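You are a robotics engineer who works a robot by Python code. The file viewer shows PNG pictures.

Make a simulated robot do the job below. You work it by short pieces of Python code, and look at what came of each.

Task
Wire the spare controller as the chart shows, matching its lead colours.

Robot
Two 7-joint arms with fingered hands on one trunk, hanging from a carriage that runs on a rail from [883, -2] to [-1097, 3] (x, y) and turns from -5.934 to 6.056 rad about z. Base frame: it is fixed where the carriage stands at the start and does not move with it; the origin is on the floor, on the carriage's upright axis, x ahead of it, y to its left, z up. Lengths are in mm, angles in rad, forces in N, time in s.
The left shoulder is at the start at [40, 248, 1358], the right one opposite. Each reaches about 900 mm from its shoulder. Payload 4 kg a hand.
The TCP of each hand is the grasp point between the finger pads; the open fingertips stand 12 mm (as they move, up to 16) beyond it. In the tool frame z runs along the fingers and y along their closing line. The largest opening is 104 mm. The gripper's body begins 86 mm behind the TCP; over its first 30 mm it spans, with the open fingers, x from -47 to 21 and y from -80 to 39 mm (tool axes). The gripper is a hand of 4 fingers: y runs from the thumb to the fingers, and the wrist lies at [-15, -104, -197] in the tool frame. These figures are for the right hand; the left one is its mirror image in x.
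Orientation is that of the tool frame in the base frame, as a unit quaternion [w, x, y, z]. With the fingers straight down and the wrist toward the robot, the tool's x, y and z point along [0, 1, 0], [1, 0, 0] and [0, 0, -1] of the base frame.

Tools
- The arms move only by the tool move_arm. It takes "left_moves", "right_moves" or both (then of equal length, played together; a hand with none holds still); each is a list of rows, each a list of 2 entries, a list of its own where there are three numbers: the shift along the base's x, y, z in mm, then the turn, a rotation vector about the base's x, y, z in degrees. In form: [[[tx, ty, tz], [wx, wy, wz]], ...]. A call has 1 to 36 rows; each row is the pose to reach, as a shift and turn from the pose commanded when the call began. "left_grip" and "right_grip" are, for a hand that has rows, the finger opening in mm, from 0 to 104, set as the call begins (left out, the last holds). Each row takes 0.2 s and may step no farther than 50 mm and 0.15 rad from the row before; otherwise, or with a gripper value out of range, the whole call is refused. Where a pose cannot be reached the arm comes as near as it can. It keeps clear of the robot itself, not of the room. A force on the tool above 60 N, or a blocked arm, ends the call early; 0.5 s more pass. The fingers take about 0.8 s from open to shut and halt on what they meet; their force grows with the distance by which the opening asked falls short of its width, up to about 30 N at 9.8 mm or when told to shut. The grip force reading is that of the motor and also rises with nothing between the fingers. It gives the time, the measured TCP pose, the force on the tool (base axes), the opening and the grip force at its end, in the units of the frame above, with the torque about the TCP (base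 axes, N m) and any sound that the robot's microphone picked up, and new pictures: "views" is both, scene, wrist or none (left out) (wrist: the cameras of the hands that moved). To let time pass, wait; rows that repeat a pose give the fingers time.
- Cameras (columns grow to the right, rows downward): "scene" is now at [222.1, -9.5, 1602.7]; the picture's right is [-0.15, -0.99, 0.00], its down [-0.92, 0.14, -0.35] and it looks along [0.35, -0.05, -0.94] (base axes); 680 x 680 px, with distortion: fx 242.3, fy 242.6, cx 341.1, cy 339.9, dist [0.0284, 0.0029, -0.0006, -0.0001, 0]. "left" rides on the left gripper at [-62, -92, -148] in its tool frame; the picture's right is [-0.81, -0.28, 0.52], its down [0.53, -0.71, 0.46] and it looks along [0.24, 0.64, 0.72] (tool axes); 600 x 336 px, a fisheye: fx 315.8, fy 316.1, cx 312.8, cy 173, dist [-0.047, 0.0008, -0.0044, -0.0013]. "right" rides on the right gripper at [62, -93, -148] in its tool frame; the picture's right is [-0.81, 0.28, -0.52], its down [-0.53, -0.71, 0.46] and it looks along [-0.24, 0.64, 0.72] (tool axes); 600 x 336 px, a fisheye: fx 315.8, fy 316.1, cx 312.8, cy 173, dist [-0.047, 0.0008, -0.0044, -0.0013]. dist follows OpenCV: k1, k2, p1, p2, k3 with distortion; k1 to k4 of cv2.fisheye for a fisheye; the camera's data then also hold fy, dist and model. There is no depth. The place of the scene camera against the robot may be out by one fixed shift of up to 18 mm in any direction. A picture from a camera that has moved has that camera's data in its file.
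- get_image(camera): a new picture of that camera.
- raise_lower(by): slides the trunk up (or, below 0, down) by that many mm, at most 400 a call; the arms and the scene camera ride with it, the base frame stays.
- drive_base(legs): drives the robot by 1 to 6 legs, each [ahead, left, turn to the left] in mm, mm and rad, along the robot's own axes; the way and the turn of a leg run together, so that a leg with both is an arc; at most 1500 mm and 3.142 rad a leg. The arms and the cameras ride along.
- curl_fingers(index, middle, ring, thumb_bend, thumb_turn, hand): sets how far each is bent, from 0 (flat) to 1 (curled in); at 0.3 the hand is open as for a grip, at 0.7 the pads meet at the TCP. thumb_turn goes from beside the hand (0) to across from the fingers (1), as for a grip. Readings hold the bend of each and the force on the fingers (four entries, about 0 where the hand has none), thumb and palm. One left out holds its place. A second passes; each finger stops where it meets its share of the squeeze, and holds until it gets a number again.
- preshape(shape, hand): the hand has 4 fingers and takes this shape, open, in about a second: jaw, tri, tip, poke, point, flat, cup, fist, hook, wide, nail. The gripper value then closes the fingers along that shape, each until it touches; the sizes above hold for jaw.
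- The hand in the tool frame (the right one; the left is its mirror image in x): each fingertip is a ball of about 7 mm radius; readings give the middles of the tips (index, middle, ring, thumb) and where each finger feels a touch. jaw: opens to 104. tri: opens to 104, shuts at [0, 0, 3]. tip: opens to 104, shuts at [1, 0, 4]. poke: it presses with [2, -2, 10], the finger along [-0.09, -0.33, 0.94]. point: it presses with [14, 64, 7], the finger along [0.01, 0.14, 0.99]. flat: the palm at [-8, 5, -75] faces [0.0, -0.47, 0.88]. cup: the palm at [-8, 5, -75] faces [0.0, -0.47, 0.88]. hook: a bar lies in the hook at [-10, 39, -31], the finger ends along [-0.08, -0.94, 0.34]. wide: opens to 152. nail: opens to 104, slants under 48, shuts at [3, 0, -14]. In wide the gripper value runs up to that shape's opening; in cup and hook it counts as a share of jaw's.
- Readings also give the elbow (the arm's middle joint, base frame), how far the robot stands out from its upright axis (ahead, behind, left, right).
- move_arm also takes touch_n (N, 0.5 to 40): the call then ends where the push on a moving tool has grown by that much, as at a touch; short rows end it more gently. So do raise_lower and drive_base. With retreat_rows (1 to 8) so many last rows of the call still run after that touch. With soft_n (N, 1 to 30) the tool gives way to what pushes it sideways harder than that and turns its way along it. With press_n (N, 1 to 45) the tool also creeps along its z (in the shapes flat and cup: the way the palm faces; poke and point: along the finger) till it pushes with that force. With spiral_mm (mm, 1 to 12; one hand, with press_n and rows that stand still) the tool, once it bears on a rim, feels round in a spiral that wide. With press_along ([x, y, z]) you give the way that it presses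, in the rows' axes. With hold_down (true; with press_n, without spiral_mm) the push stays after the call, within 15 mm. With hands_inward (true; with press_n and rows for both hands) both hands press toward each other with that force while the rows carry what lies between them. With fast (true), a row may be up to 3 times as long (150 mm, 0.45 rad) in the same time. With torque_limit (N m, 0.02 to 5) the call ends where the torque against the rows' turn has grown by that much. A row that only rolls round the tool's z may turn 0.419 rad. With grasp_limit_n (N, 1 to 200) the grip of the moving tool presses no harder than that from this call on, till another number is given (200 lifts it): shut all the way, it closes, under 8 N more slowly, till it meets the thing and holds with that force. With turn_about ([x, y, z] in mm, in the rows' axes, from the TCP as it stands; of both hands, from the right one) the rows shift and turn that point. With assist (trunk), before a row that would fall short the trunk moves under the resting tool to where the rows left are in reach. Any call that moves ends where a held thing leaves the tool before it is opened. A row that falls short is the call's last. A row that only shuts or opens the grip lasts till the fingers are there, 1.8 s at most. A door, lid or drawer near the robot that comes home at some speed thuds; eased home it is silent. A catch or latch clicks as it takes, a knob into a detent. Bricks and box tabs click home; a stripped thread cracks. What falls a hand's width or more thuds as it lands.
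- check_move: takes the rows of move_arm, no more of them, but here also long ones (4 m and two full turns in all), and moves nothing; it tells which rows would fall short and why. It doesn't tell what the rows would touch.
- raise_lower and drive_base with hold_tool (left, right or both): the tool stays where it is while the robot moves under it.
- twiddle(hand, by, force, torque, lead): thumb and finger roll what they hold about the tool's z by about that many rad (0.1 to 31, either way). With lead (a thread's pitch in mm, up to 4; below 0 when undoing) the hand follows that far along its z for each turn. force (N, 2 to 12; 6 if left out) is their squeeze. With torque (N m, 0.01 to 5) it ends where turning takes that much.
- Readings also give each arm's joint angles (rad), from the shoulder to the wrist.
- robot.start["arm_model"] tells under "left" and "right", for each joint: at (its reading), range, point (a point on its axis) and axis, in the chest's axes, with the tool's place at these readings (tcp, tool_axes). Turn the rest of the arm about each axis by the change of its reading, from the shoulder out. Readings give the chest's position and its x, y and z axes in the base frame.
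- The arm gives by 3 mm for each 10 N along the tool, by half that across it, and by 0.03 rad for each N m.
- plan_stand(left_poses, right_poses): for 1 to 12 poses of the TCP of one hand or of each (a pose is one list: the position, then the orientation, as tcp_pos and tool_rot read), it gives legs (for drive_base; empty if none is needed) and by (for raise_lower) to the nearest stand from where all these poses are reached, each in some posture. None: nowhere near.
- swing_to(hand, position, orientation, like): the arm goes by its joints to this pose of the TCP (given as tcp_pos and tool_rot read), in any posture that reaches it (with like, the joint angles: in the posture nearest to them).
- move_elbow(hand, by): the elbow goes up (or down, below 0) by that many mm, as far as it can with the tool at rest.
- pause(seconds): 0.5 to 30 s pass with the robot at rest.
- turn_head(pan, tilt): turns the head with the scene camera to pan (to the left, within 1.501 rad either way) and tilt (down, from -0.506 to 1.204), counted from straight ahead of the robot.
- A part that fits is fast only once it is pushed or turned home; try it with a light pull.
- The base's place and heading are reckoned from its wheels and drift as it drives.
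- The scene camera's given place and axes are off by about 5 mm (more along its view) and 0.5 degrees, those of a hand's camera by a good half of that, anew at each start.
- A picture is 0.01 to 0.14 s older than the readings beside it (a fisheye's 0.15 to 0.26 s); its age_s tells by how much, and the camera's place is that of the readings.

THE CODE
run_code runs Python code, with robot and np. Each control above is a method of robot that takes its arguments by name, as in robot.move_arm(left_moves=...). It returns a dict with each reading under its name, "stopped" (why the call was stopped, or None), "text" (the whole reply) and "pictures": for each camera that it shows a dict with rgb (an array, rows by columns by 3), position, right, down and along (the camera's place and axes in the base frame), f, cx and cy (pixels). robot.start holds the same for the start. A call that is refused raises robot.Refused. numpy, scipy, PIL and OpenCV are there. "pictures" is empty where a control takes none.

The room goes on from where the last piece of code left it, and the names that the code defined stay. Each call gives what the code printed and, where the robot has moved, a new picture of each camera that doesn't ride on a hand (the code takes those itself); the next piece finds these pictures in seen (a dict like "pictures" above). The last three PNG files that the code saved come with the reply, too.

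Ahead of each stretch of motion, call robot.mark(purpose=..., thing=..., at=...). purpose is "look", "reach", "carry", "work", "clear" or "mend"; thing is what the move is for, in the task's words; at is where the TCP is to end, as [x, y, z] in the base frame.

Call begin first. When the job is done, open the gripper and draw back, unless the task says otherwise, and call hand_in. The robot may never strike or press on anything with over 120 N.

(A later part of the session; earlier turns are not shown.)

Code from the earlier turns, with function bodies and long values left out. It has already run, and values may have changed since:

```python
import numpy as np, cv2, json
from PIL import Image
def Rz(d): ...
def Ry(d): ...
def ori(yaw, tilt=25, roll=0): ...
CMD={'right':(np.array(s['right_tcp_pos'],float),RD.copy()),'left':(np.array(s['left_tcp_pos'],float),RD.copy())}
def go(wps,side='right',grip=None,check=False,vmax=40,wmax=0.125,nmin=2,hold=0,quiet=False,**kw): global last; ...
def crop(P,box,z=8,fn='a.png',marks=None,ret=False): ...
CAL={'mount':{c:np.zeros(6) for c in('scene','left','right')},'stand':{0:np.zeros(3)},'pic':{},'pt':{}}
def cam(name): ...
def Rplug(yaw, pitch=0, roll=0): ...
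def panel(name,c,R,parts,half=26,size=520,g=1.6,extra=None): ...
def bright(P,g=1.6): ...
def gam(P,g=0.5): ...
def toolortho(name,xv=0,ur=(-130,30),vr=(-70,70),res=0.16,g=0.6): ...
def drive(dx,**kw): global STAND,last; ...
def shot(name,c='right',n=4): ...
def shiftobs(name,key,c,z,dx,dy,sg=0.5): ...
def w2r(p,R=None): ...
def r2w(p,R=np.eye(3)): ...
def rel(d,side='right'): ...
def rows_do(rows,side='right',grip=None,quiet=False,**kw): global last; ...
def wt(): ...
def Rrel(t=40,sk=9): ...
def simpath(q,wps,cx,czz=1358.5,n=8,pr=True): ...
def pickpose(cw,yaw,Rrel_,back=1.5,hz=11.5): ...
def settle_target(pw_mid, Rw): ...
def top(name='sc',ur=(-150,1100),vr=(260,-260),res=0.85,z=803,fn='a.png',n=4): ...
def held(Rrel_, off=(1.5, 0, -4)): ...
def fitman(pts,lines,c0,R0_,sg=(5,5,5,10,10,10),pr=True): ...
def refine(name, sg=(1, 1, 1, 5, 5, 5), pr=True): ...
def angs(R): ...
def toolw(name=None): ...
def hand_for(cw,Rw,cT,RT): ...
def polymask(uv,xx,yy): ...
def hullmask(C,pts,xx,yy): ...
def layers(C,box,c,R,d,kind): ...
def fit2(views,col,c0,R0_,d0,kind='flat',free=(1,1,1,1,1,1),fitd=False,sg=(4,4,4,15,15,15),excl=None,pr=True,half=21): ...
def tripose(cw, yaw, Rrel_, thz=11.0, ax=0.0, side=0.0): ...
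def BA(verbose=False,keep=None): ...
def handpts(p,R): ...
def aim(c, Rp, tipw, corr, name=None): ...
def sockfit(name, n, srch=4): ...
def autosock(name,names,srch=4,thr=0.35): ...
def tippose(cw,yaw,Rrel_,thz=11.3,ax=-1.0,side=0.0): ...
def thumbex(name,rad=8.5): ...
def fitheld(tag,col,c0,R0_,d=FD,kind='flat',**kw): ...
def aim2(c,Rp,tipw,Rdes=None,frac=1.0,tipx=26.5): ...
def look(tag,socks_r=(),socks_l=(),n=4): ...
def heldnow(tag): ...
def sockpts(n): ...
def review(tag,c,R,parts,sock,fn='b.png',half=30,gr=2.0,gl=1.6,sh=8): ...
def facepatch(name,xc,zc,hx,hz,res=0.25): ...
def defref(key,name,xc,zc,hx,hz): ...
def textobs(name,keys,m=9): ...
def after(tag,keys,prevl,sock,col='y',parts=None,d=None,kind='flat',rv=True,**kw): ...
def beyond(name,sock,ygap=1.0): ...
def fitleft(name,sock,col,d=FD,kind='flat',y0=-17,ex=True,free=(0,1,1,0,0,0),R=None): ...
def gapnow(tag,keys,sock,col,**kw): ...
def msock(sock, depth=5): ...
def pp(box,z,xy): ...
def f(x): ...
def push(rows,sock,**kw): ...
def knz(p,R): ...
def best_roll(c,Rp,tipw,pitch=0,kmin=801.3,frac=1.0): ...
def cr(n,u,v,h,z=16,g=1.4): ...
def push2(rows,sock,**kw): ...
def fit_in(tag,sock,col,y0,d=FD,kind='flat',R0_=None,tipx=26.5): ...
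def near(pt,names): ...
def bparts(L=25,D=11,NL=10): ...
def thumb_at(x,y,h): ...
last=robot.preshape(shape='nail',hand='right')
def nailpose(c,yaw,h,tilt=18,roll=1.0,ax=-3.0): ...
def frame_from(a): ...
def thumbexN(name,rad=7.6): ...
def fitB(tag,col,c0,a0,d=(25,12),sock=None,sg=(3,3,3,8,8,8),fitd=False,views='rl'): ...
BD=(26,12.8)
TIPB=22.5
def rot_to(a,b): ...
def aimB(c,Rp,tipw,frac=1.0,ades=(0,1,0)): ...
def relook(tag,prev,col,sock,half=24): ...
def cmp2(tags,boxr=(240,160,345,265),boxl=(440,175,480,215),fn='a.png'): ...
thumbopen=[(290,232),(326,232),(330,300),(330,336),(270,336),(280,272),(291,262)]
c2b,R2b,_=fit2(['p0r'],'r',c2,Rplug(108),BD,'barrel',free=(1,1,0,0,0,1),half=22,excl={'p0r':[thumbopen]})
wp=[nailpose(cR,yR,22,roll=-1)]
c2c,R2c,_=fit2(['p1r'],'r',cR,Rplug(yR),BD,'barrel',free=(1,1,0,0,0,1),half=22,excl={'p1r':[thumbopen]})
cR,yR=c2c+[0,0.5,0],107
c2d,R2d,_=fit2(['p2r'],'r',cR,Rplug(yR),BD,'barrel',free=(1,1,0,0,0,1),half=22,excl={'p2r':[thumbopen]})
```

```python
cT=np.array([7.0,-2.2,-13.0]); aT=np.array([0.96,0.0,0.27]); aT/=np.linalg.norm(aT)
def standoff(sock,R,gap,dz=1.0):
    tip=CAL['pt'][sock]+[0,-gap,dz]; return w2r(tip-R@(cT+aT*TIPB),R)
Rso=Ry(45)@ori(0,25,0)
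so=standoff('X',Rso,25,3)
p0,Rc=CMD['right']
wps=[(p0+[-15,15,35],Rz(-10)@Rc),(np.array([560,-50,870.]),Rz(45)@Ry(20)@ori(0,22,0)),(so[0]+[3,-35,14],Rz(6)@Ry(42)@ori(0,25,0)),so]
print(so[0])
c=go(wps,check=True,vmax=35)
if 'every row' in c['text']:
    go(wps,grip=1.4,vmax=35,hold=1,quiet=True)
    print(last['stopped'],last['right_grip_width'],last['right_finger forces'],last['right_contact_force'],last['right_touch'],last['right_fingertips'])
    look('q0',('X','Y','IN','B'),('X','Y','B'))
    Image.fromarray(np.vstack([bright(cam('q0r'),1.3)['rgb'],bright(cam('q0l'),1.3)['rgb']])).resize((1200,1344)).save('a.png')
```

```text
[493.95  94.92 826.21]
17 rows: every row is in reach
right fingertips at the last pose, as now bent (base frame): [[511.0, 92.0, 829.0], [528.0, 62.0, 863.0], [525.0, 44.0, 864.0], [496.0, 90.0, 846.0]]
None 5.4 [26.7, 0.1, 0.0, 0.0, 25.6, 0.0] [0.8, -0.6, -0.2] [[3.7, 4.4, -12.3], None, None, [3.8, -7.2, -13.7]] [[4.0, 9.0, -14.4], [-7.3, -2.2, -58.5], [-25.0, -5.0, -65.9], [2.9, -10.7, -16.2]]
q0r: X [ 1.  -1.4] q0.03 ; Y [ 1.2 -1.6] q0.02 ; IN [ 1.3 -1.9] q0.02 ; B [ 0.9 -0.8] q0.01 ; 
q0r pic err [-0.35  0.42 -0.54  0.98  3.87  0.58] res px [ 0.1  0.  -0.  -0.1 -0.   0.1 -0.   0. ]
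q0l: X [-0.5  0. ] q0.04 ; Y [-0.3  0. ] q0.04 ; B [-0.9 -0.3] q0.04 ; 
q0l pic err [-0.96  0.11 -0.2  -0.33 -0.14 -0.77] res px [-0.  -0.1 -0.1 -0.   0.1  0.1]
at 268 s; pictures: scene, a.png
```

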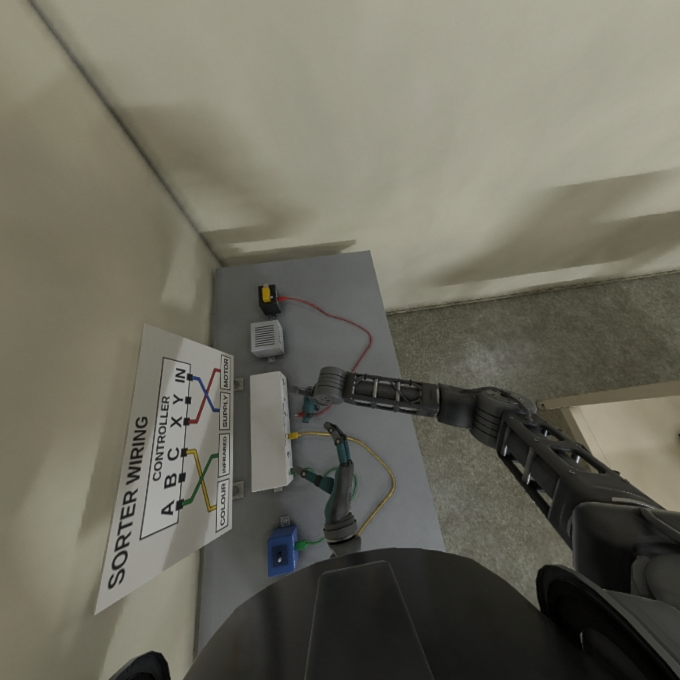

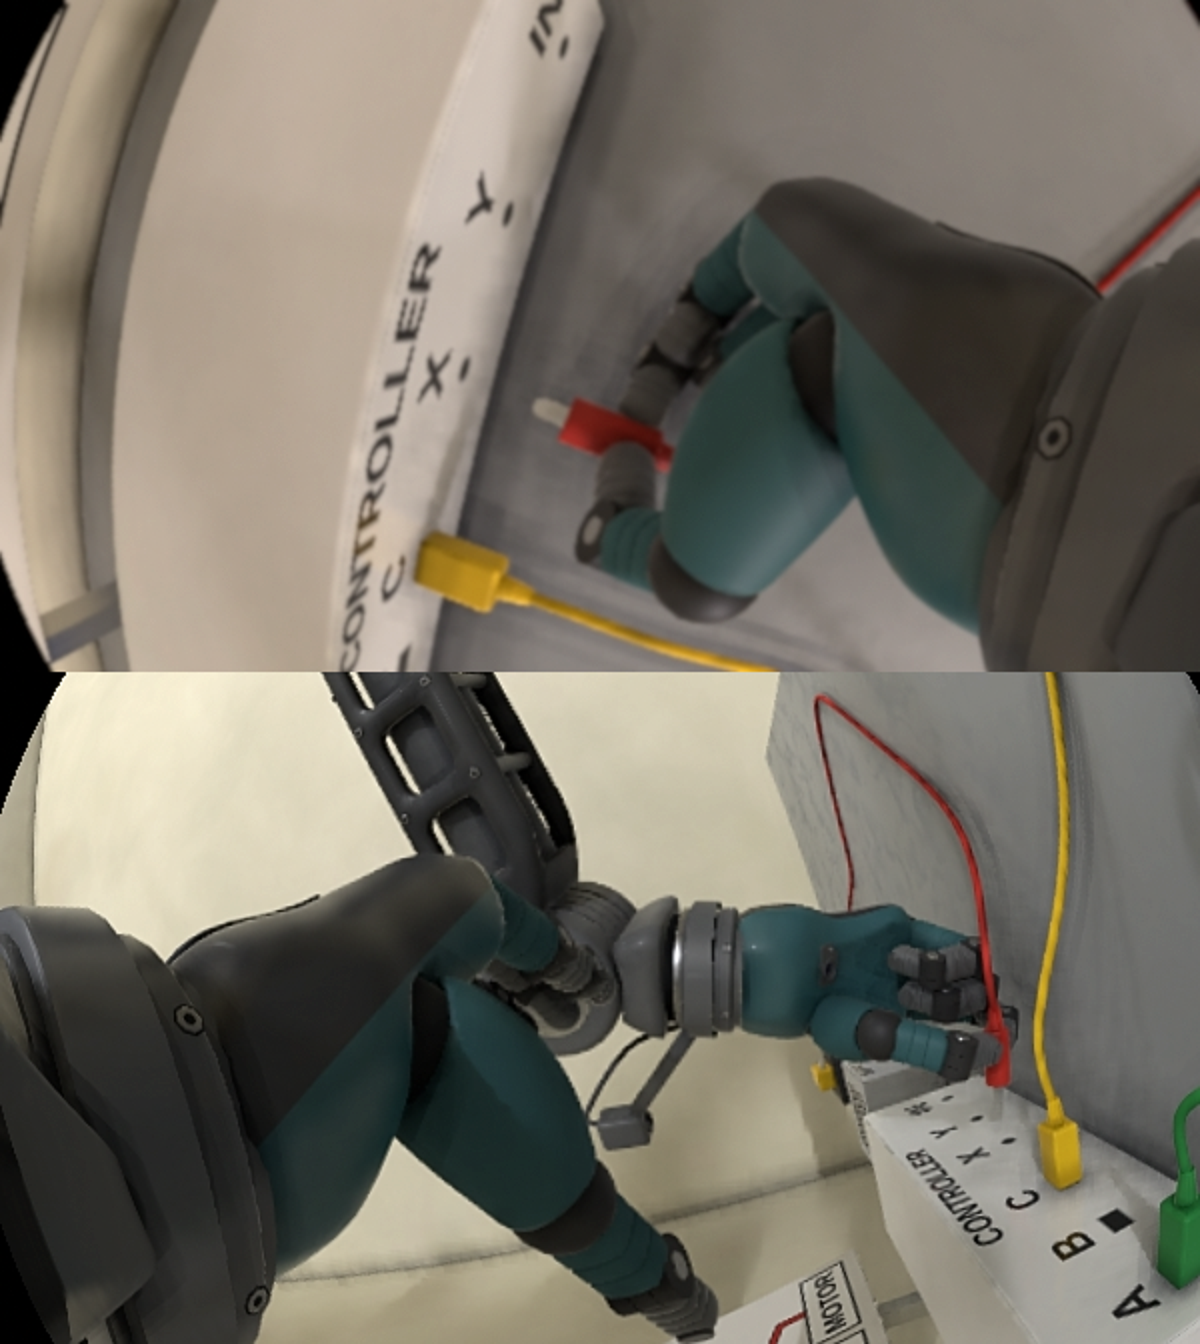

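```python
p,R=toolw('q0r'); c,Rp=fitB('q0','r',p+R@cT,R@aT,BD,None)
print('c',c,'axis',Rp[:,0],'tip rel',c+Rp[:,0]*TIPB-CAL['pt']['X'],'in hand',R.T@(c-p),R.T@Rp[:,0])
review('q0',c,Rp,bparts(*BD,9.5),'X',half=40,sh=18)
```

```text
c [502.1   98.89 838.11] axis [0.11 0.99 0.12] tip rel [ -2.76 -22.69   2.98] in hand [  7.64  -2.93 -12.72] [ 0.96 -0.    0.27]
at 268 s; pictures: b.png
```

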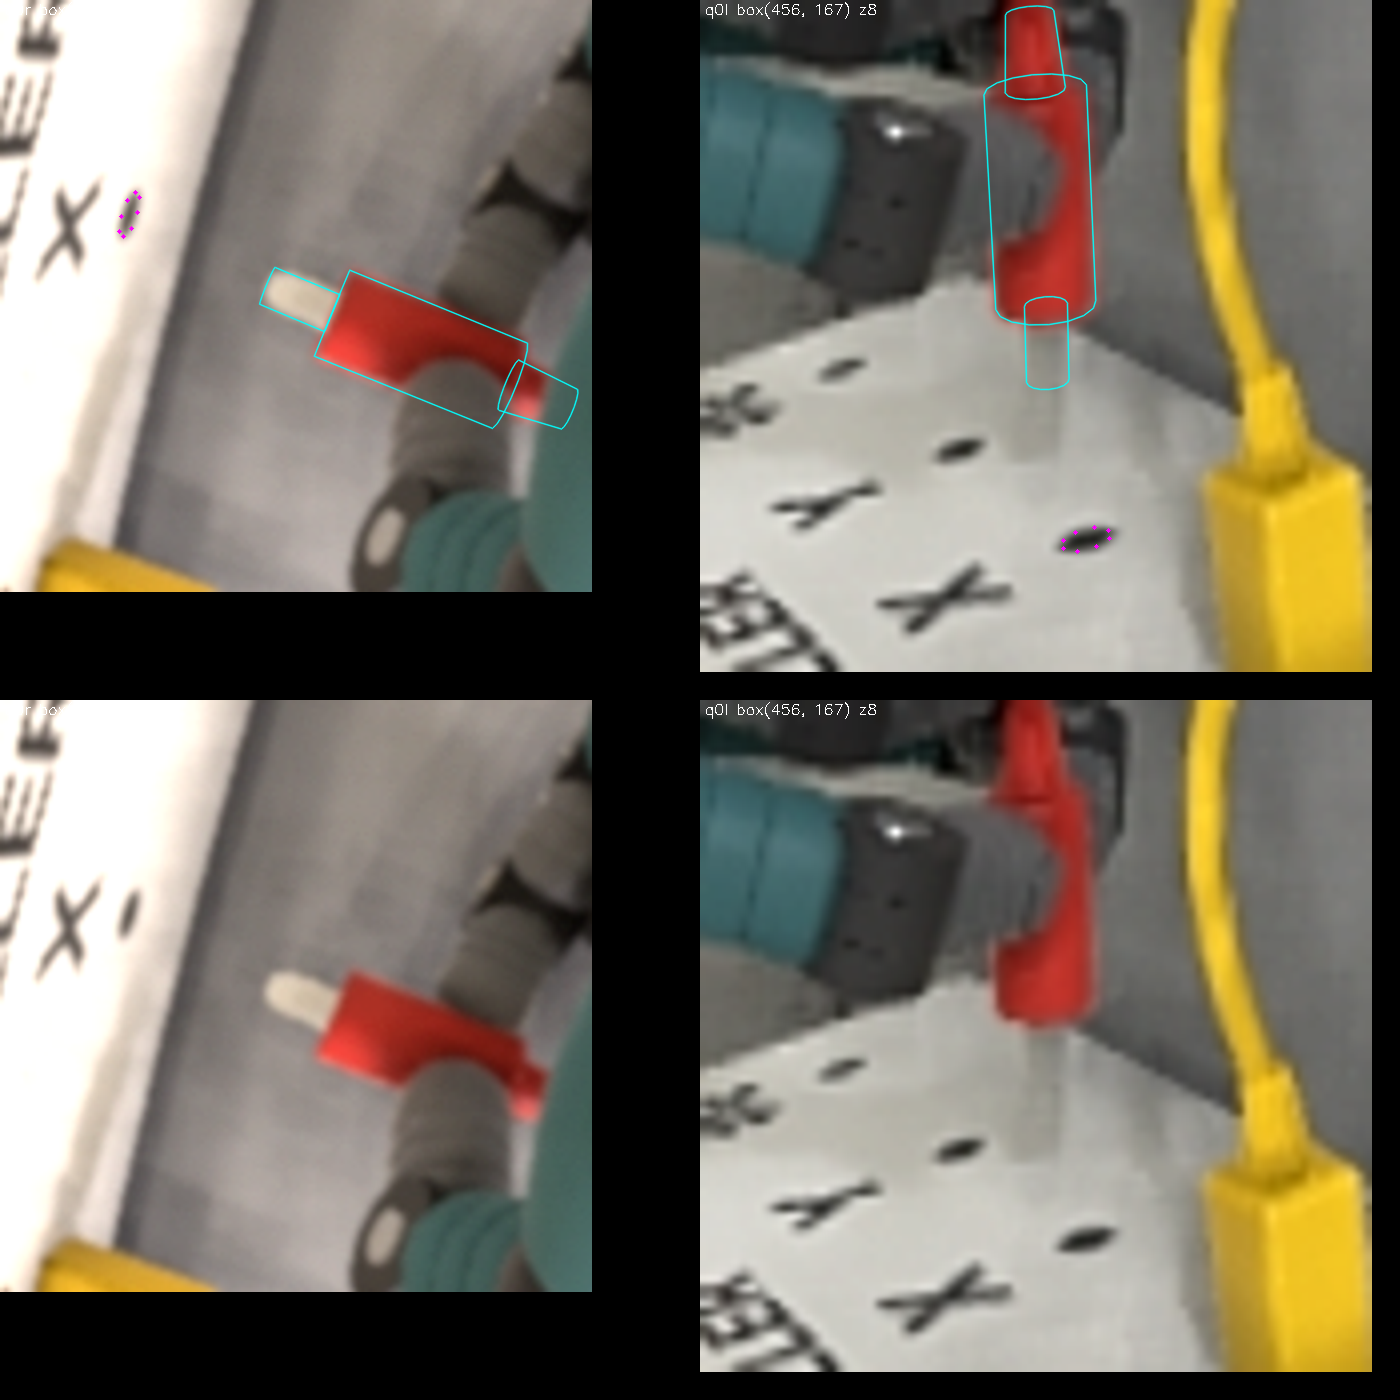

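```python
cT=R.T@(c-p); aT=R.T@Rp[:,0]
w=aimB(c,Rp,CAL['pt']['X']+[0,-3.5,0],frac=0.9)
print(w[0],CMD['right'][0])
go([w],vmax=7,wmax=0.05,hold=1,quiet=True)
print(last['stopped'],last['right_contact_force'],last['right_finger forces'],last['right_tcp_pos'])
look('q1',('X','Y','IN'),('X','Y','B'))
p,R=toolw('q1r'); c,Rp=fitB('q1','r',p+R@cT,R@aT,BD,'X')
print('c',c,'axis',Rp[:,0],'tip rel',c+Rp[:,0]*TIPB-CAL['pt']['X'],'in hand',R.T@(c-p),R.T@Rp[:,0])
review('q1',c,Rp,bparts(*BD,9.5),'X',half=26,sh=14,gr=1.5,gl=1.2)
```

```text
[499.35 111.92 826.04] [493.95  94.92 826.21]
None [-0.5, 0.0, 0.9] [26.8, 0.0, 0.1, 0.0, 25.7, 0.1] [499.8, 112.2, 826.1]
q1r: X [-0.2 -1.9] q0.33 ; Y [ 0.1 -2.5] q0.10 ; IN [ 0.4 -2.5] q0.07 ; 
q1r pic err [-0.71 -0.17 -0.91 -1.07  2.52  1.01] res px [ 0.  -0.1 -0.   0.1 -0.   0. ]
q1l: X [-0.5  0.4] q0.04 ; Y [-0.1  0.5] q0.37 REJ; B [-1.1  0.1] q0.04 ; 
q1l pic err [-0.87 -0.03 -0.28 -0.94  0.23 -0.93] res px [-0.1 -0.1  0.1  0.1]
c [506.05 116.86 837.48] axis [0.01 1.   0.02] tip rel [-1.07 -4.44  0.21] in hand [  7.75  -3.22 -13.02] [ 0.96 -0.01  0.26]
at 269 s; pictures: scene, b.png
```

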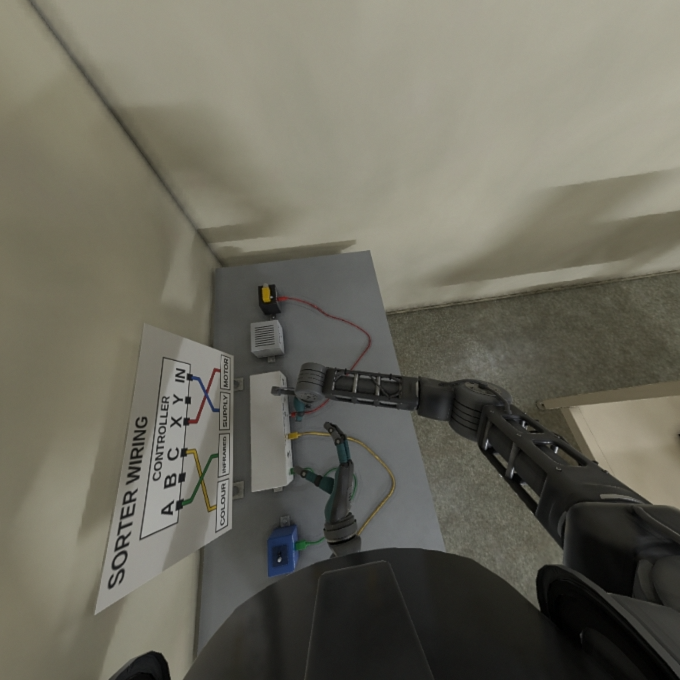

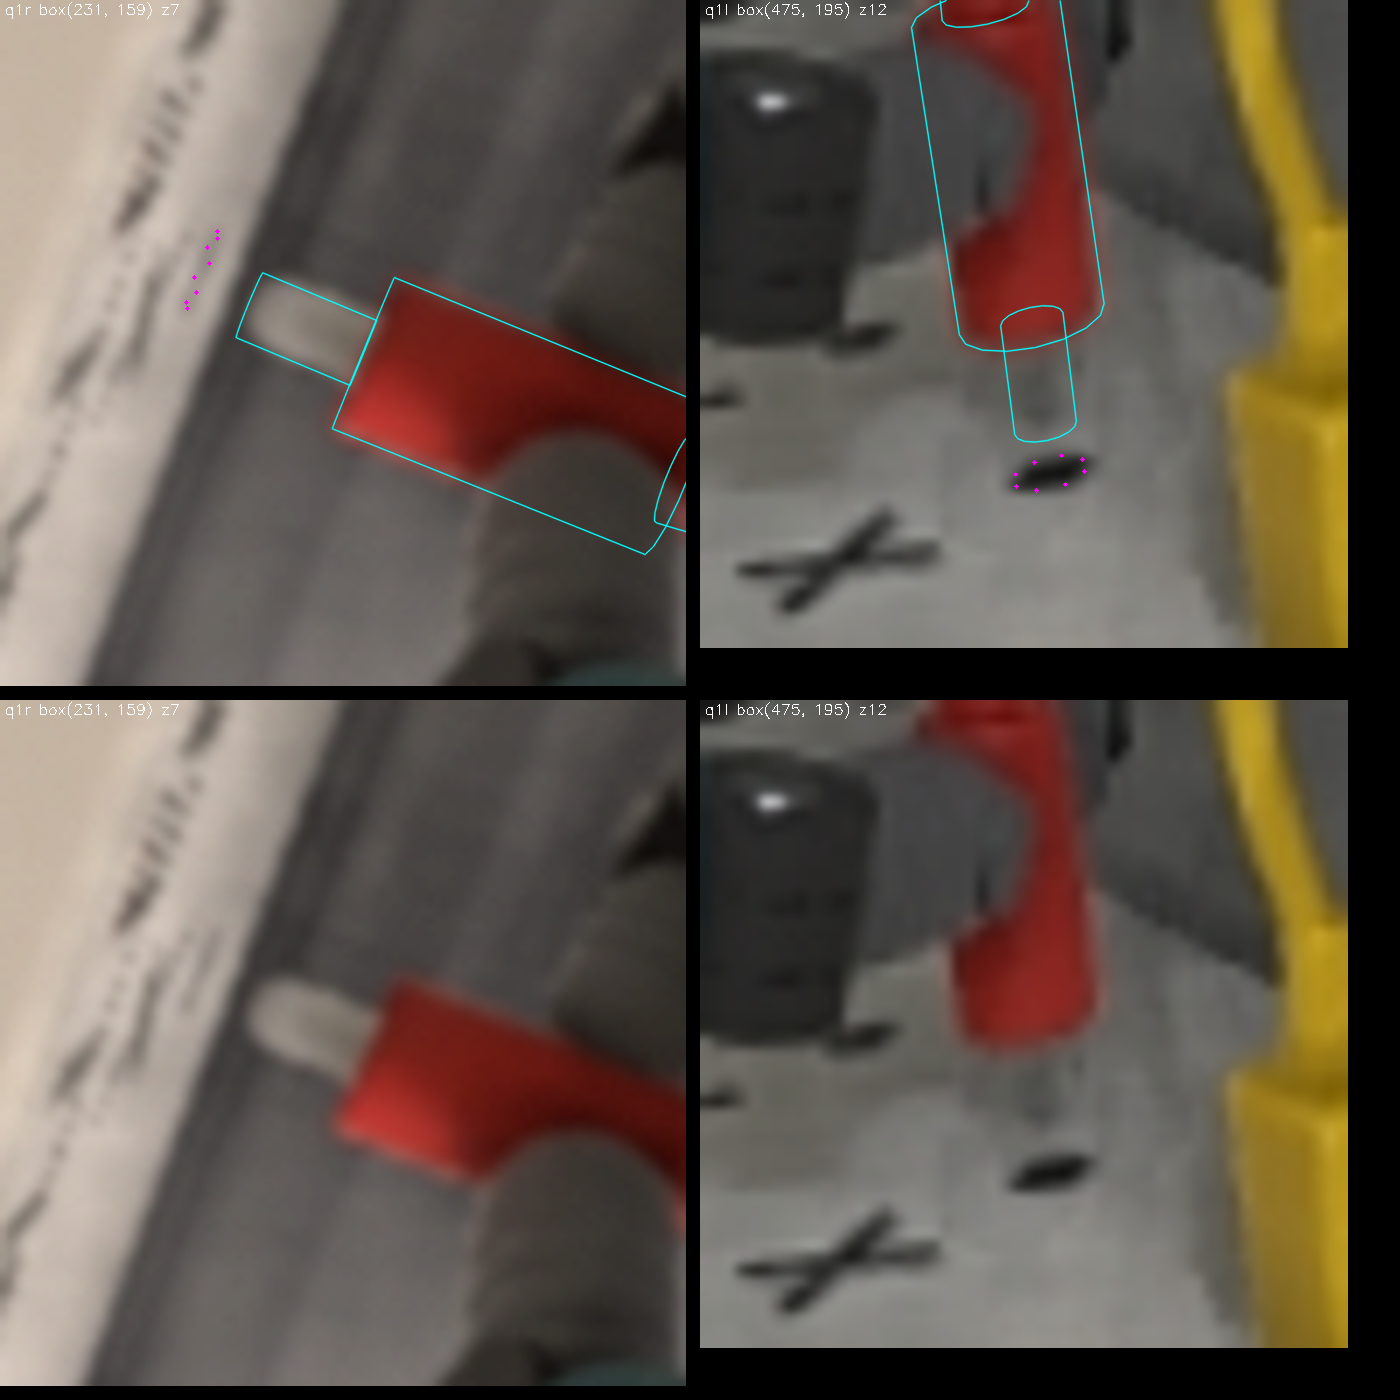

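```python
robot.mark(purpose='work',thing='red plug into X',at=[500.5,126.,826.])
push([(0.8,1.2,-0.2),(1.05,2.6,-0.2),(1.05,4,-0.2),(1.05,5.4,-0.2),(1.0,6.8,-0.1),(0.9,8.2,0.2),(0.7,9.6,0.5),(0.7,9.6,0.5),(0.7,9.6,0.5)],'X')
def relook2(tag,col,sock,sr,sl,half=26):
    look(tag,sr,sl)
    p,R=toolw(tag+'r'); c,Rp=fitB(tag,col,p+R@cT,R@aT,BD,sock)
    print('c',c,'axis',Rp[:,0],'tip rel',c+Rp[:,0]*TIPB-CAL['pt'][sock],'in hand',R.T@(c-p),R.T@Rp[:,0])
    review(tag,c,Rp,bparts(*BD,9.5),sock,half=half,sh=10,gr=1.5,gl=1.3); return c,Rp
c,Rp=relook2('q2','r','X',('Y','IN'),('B',))
```

```text
stopped None | heard None | tcp [499.9, 119.1, 826.5] cmd [500.05 121.52 826.54] F [0.0, -3.9, -1.1] [-0.14, -3.21, -0.93] fing [27.5, 0.1, 0.0, 0.0, 26.9, 0.0] [4.0, 9.0, -14.4] [1.9, -10.6, -16.5]
F on plug [0.14 3.21 0.93] M about nose [-51. -26. -54.]
q2r: Y [-1.1 -4.8] q0.20 ; IN [-2.1 -2.8] q0.33 ; 
q2r pic err [-1.67 -1.02  2.61 -3.65  2.85 -2.41] res px [-0.1  0.2  0.1 -0.2]
q2l: B [-1.  -0.1] q0.04 ; 
q2l pic err [-0.21  0.06 -0.25 -0.6   1.64  0.92] res px [0. 0.]
c [506.44 122.62 836.99] axis [-0.01  1.    0.02] tip rel [-1.13  1.32 -0.43] in hand [  6.95  -1.88 -11.  ] [ 0.96 -0.03  0.28]
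at 271 s; pictures: scene, b.png
```

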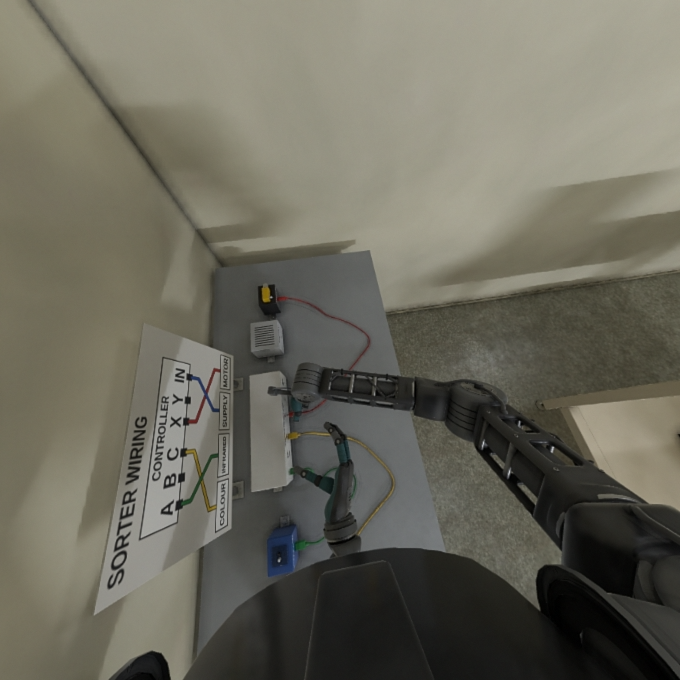

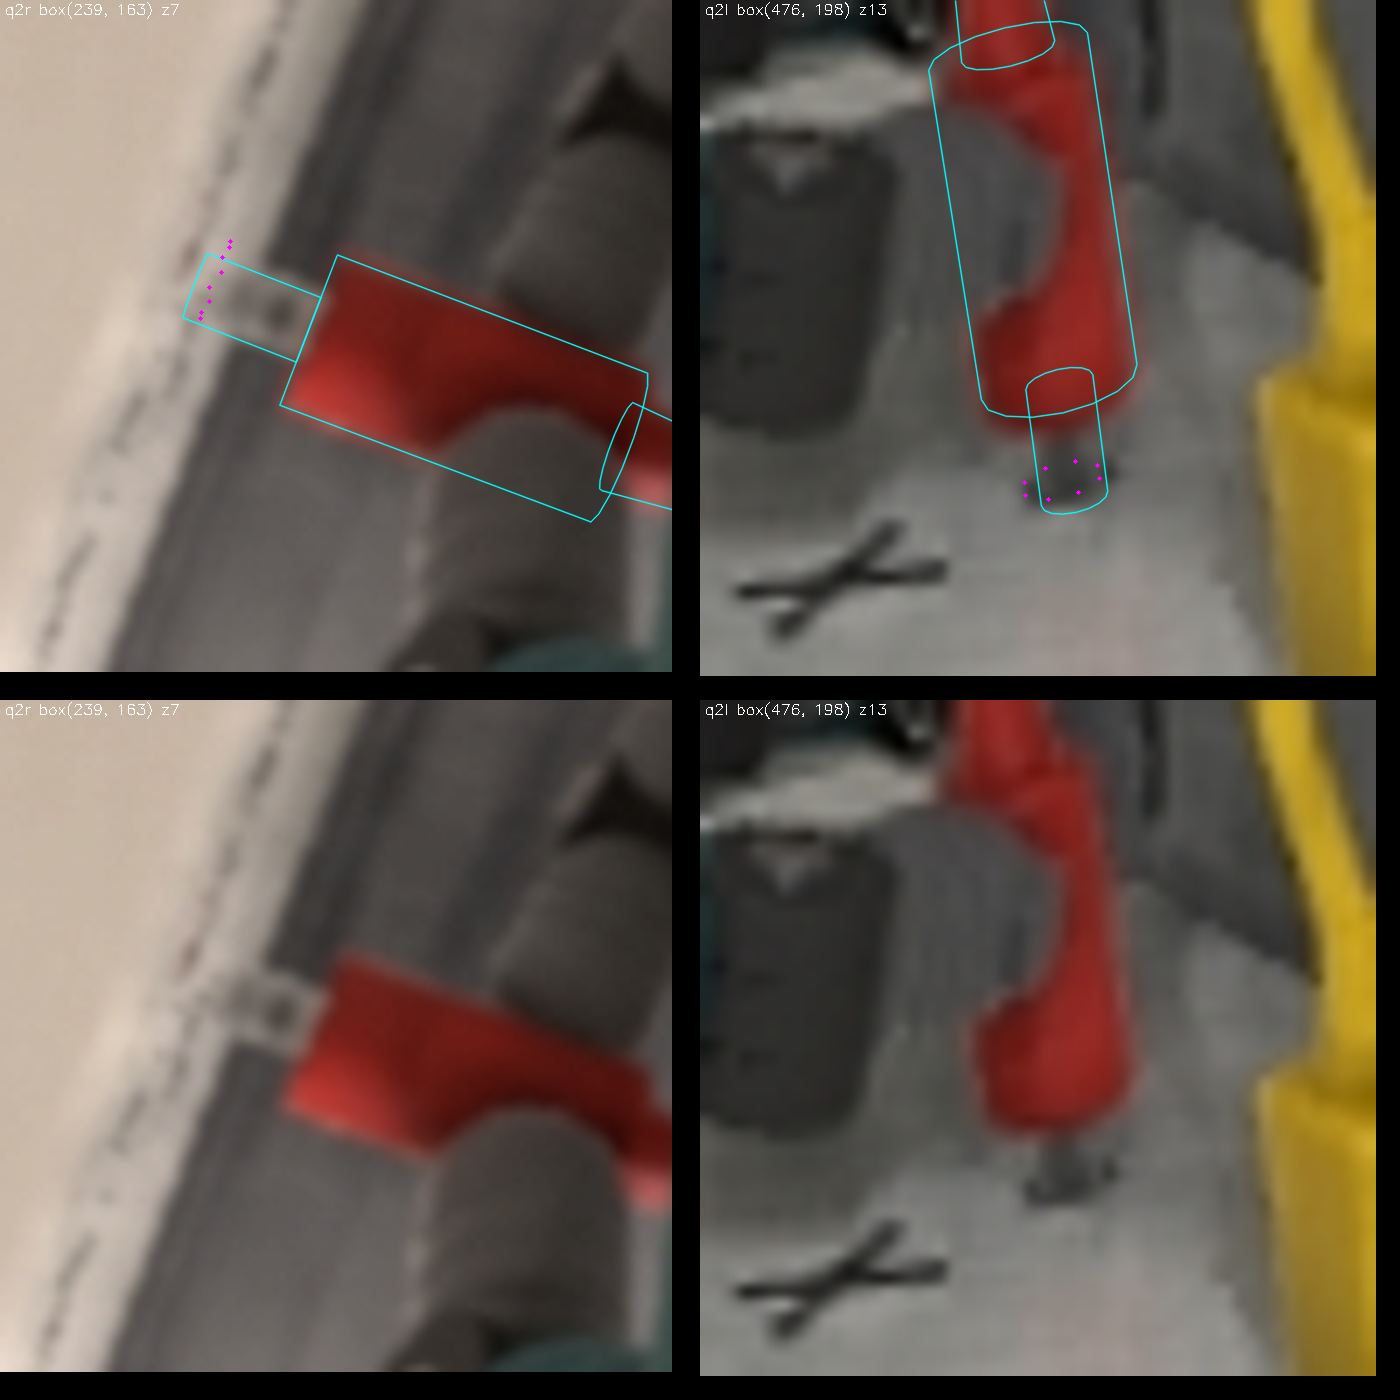

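```python
push([(0,1.4,0.1),(-0.1,2.8,0.4),(-0.2,4.2,0.7),(-0.3,5.6,1.0),(-0.4,7.0,1.3),(-0.5,8.4,1.6),(-0.5,8.4,1.6),(-0.5,8.4,1.6)],'X')
print(last['right_touch'])
shot('q3r','right',3); shot('q3l','left',3); BL=(476,195,526,245); cmp2(['q1','q2','q3'],boxl=BL)
```

```text
stopped None | heard None | tcp [500.6, 122.7, 825.2] cmd [499.55 129.92 828.14] F [0.9, -9.9, -1.6] [0.5, -9.8, -1.21] fing [28.1, 0.0, 0.1, 0.1, 26.6, 0.1] [4.0, 9.0, -14.4] [1.0, -11.3, -16.9]
F on plug [-0.5   9.8   1.21] M about nose [-27.  -8.  60.]
[[2.7, 4.7, -12.6], None, None, [3.1, -7.4, -12.9]]
at 272 s; pictures: scene, a.png
```

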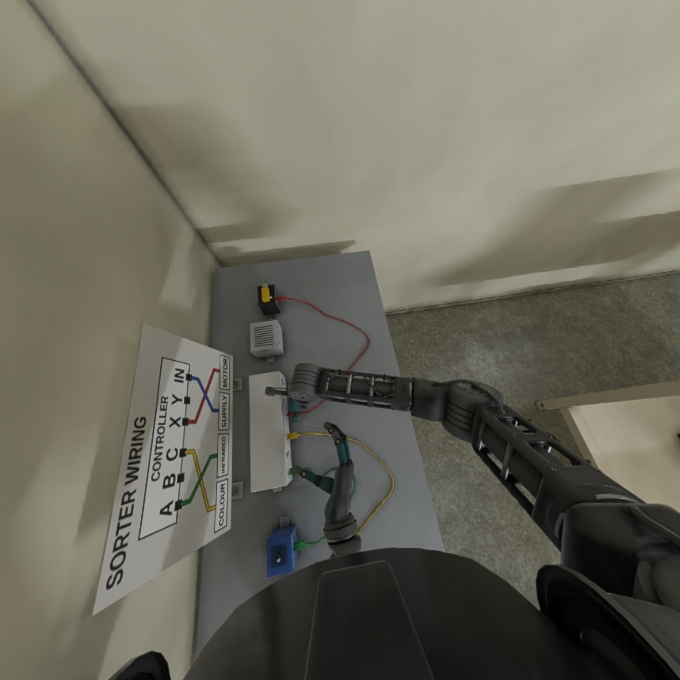

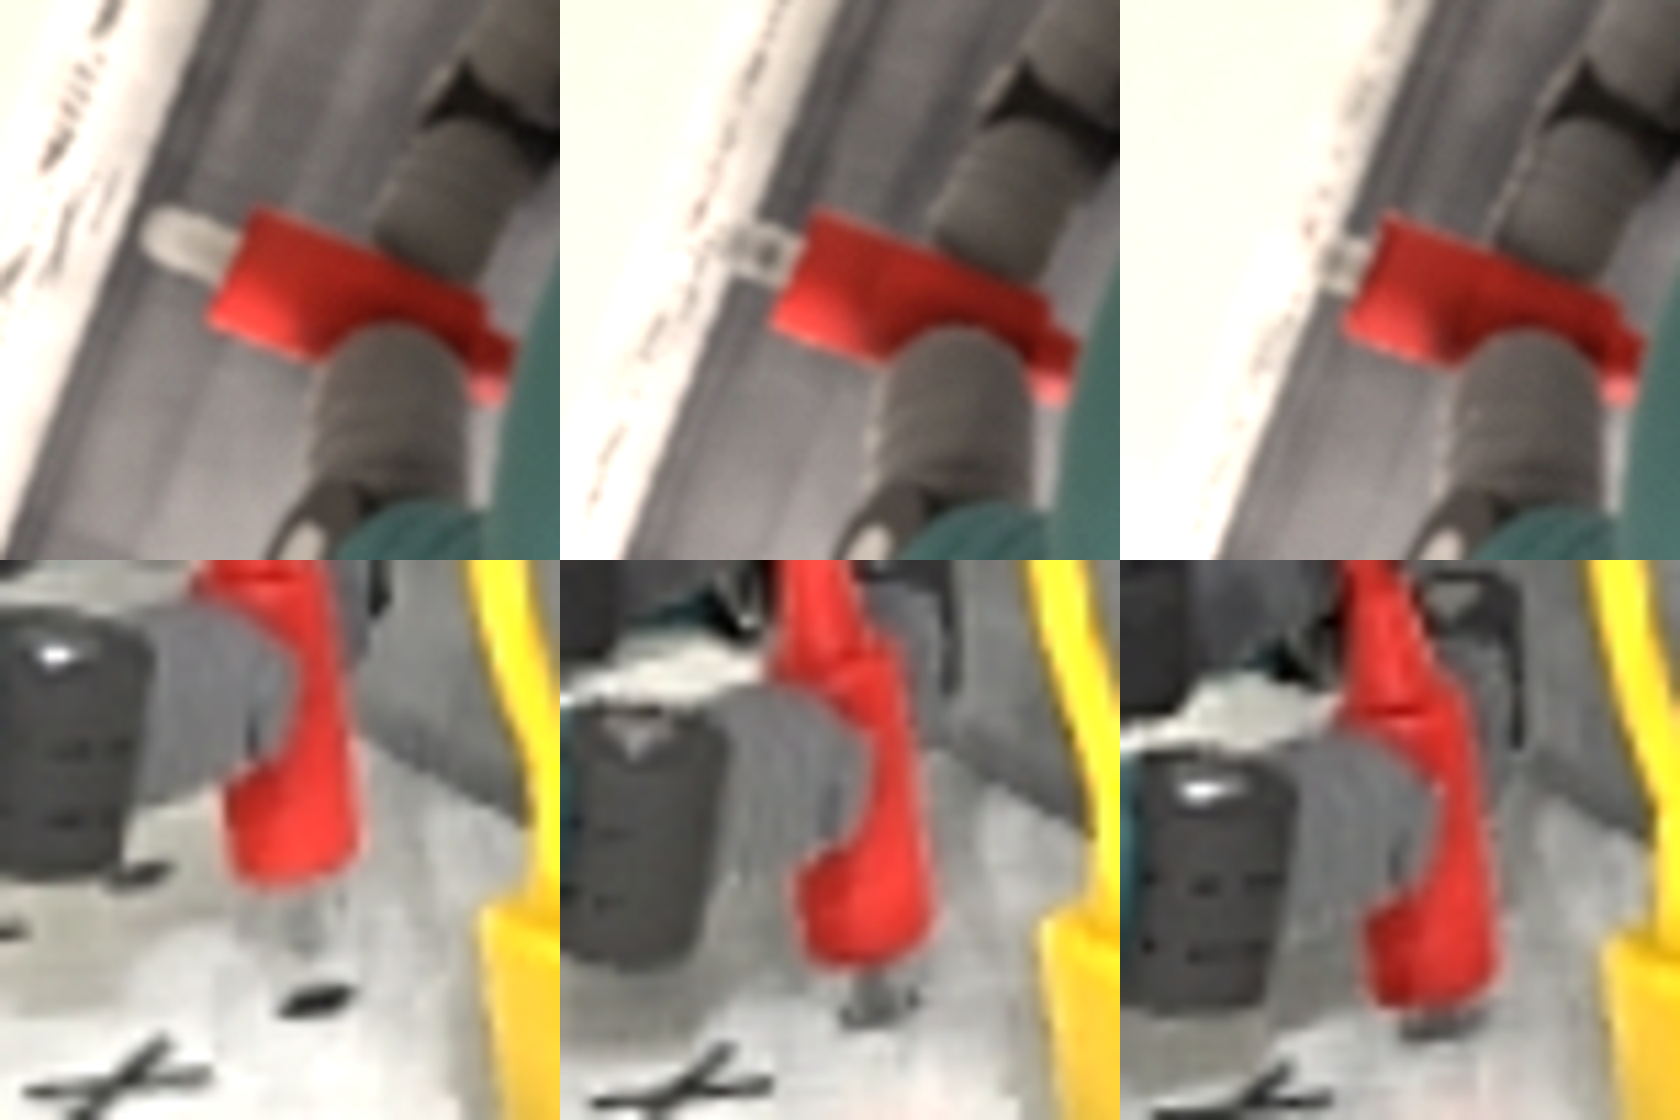

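```python
push([(0,1.4,0.1),(0,2.8,0.3),(0,4.2,0.5),(0,5.6,0.7),(0,7.0,0.9),(0,7.0,0.9),(0,7.0,0.9)],'X')
print(last['right_touch'])
shot('q4r','right',3); shot('q4l','left',3); cmp2(['q2','q3','q4'],boxl=BL)
```

```text
stopped None | heard snap | tcp [499.2, 126.9, 825.3] cmd [499.55 136.92 829.04] F [-0.5, -13.6, -0.5] [-0.52, -13.91, -0.47] fing [28.1, 0.0, 0.0, 0.1, 27.8, 0.0] [4.0, 9.0, -14.4] [1.8, -11.0, -15.8]
F on plug [ 0.52 13.91  0.47] M about nose [43. 26. 33.]
[[3.0, 5.1, -13.0], None, None, [2.2, -7.3, -13.5]]
at 274 s; pictures: scene, a.png
```

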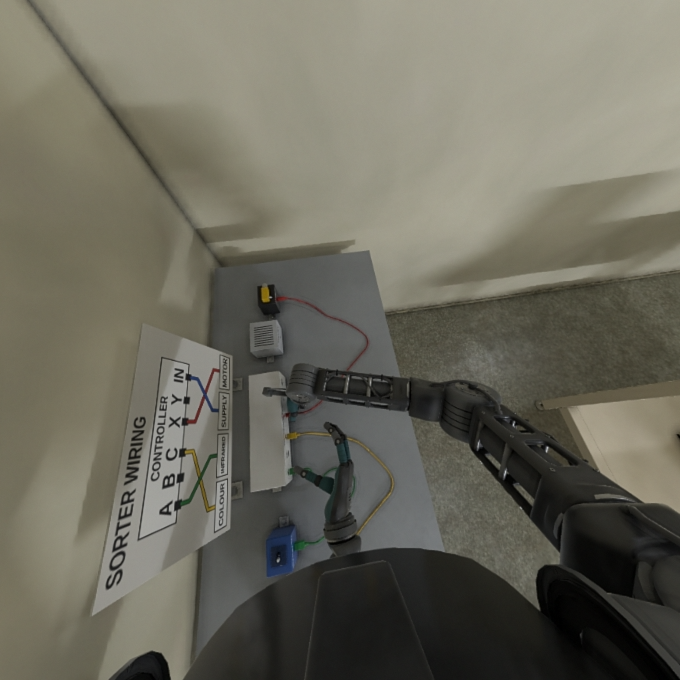

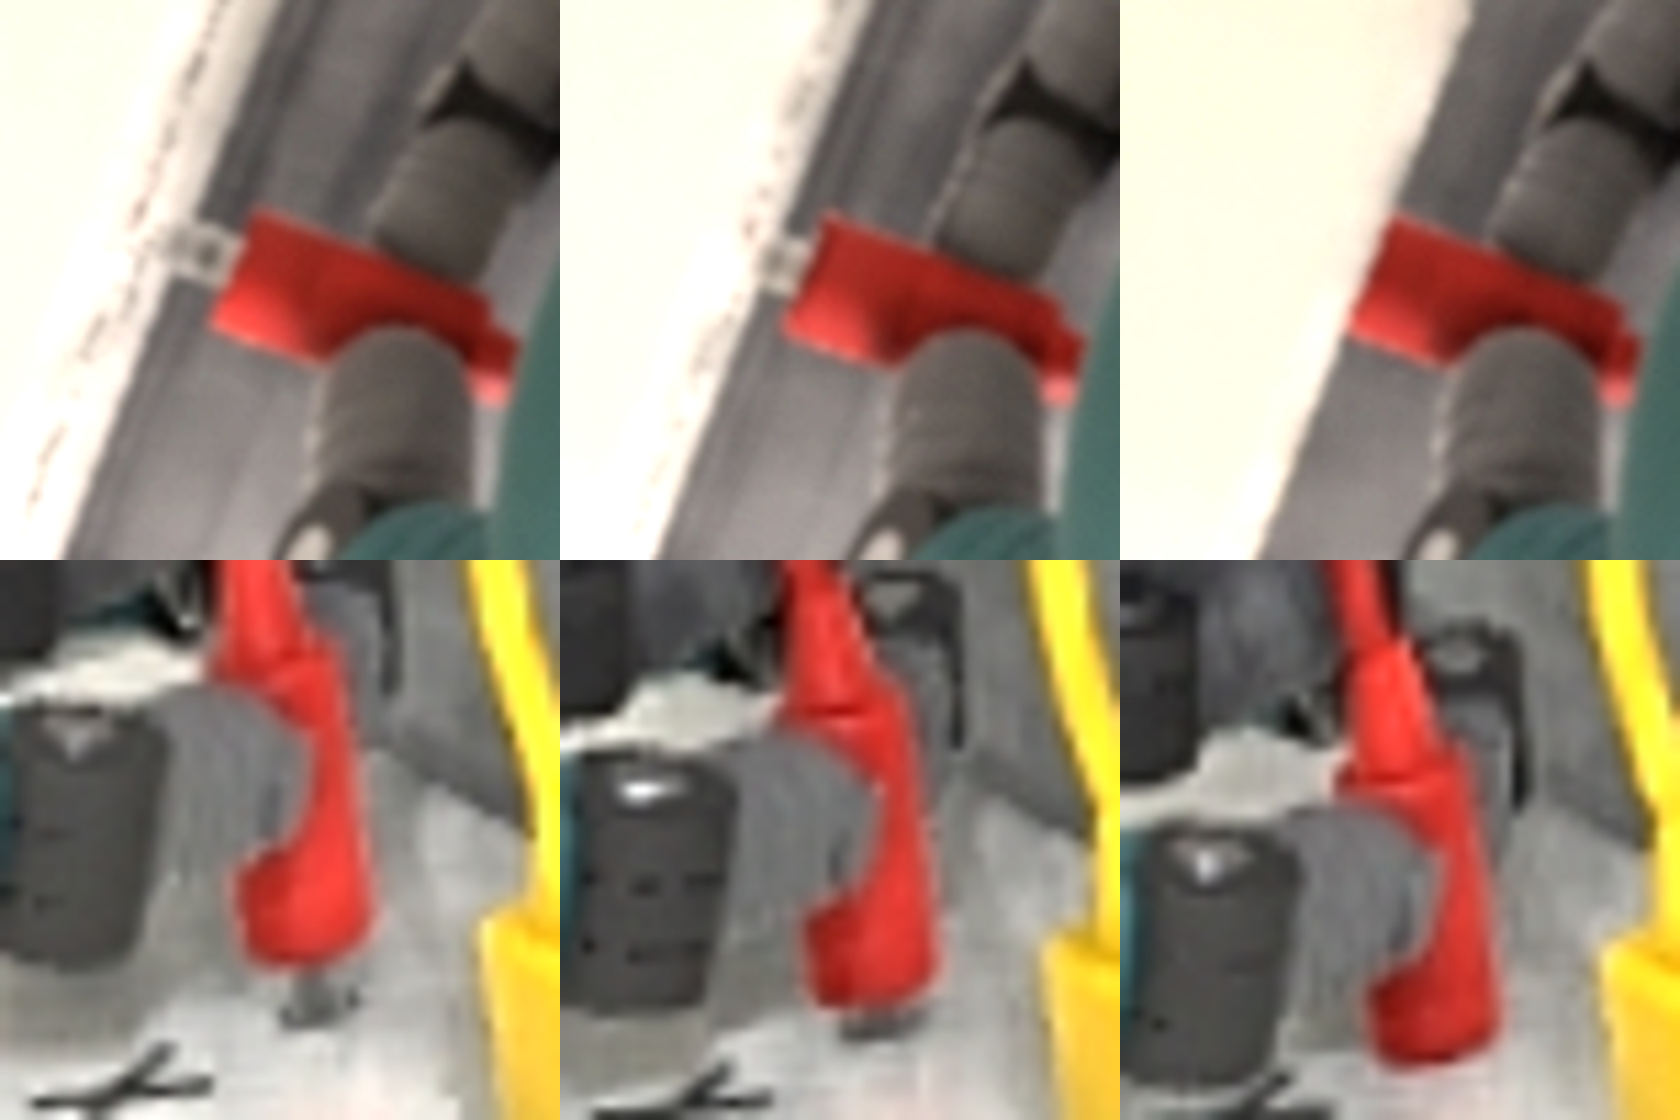

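```python
robot.mark(purpose='work',thing='light pull on the red plug in X',at=[499.5,125.,825.5])
push([(0,-3,-0.8),(0,-6.5,-1.8),(0,-10,-2.8),(0,-13,-3.6),(0,-15.5,-4.2),(0,-15.5,-4.2),(0,-15.5,-4.2)],'X')
shot('q5r','right',3); shot('q5l','left',3); cmp2(['q3','q4','q5'],boxl=BL)
shot('sc','scene',4)
top('sc',ur=(-150,1100),vr=(260,-260),res=0.85,fn='b.png')
```

```text
stopped None | heard None | tcp [499.6, 124.1, 825.9] cmd [499.55 121.42 824.84] F [-0.7, 4.7, 1.9] [-0.06, 4.84, 1.41] fing [27.3, 0.0, 0.1, 0.0, 28.1, 0.0] [4.0, 9.0, -14.4] [4.0, -12.0, -16.1]
F on plug [ 0.06 -4.84 -1.41] M about nose [-24.  41. -50.]
at 275 s; pictures: scene, a.png, b.png
```

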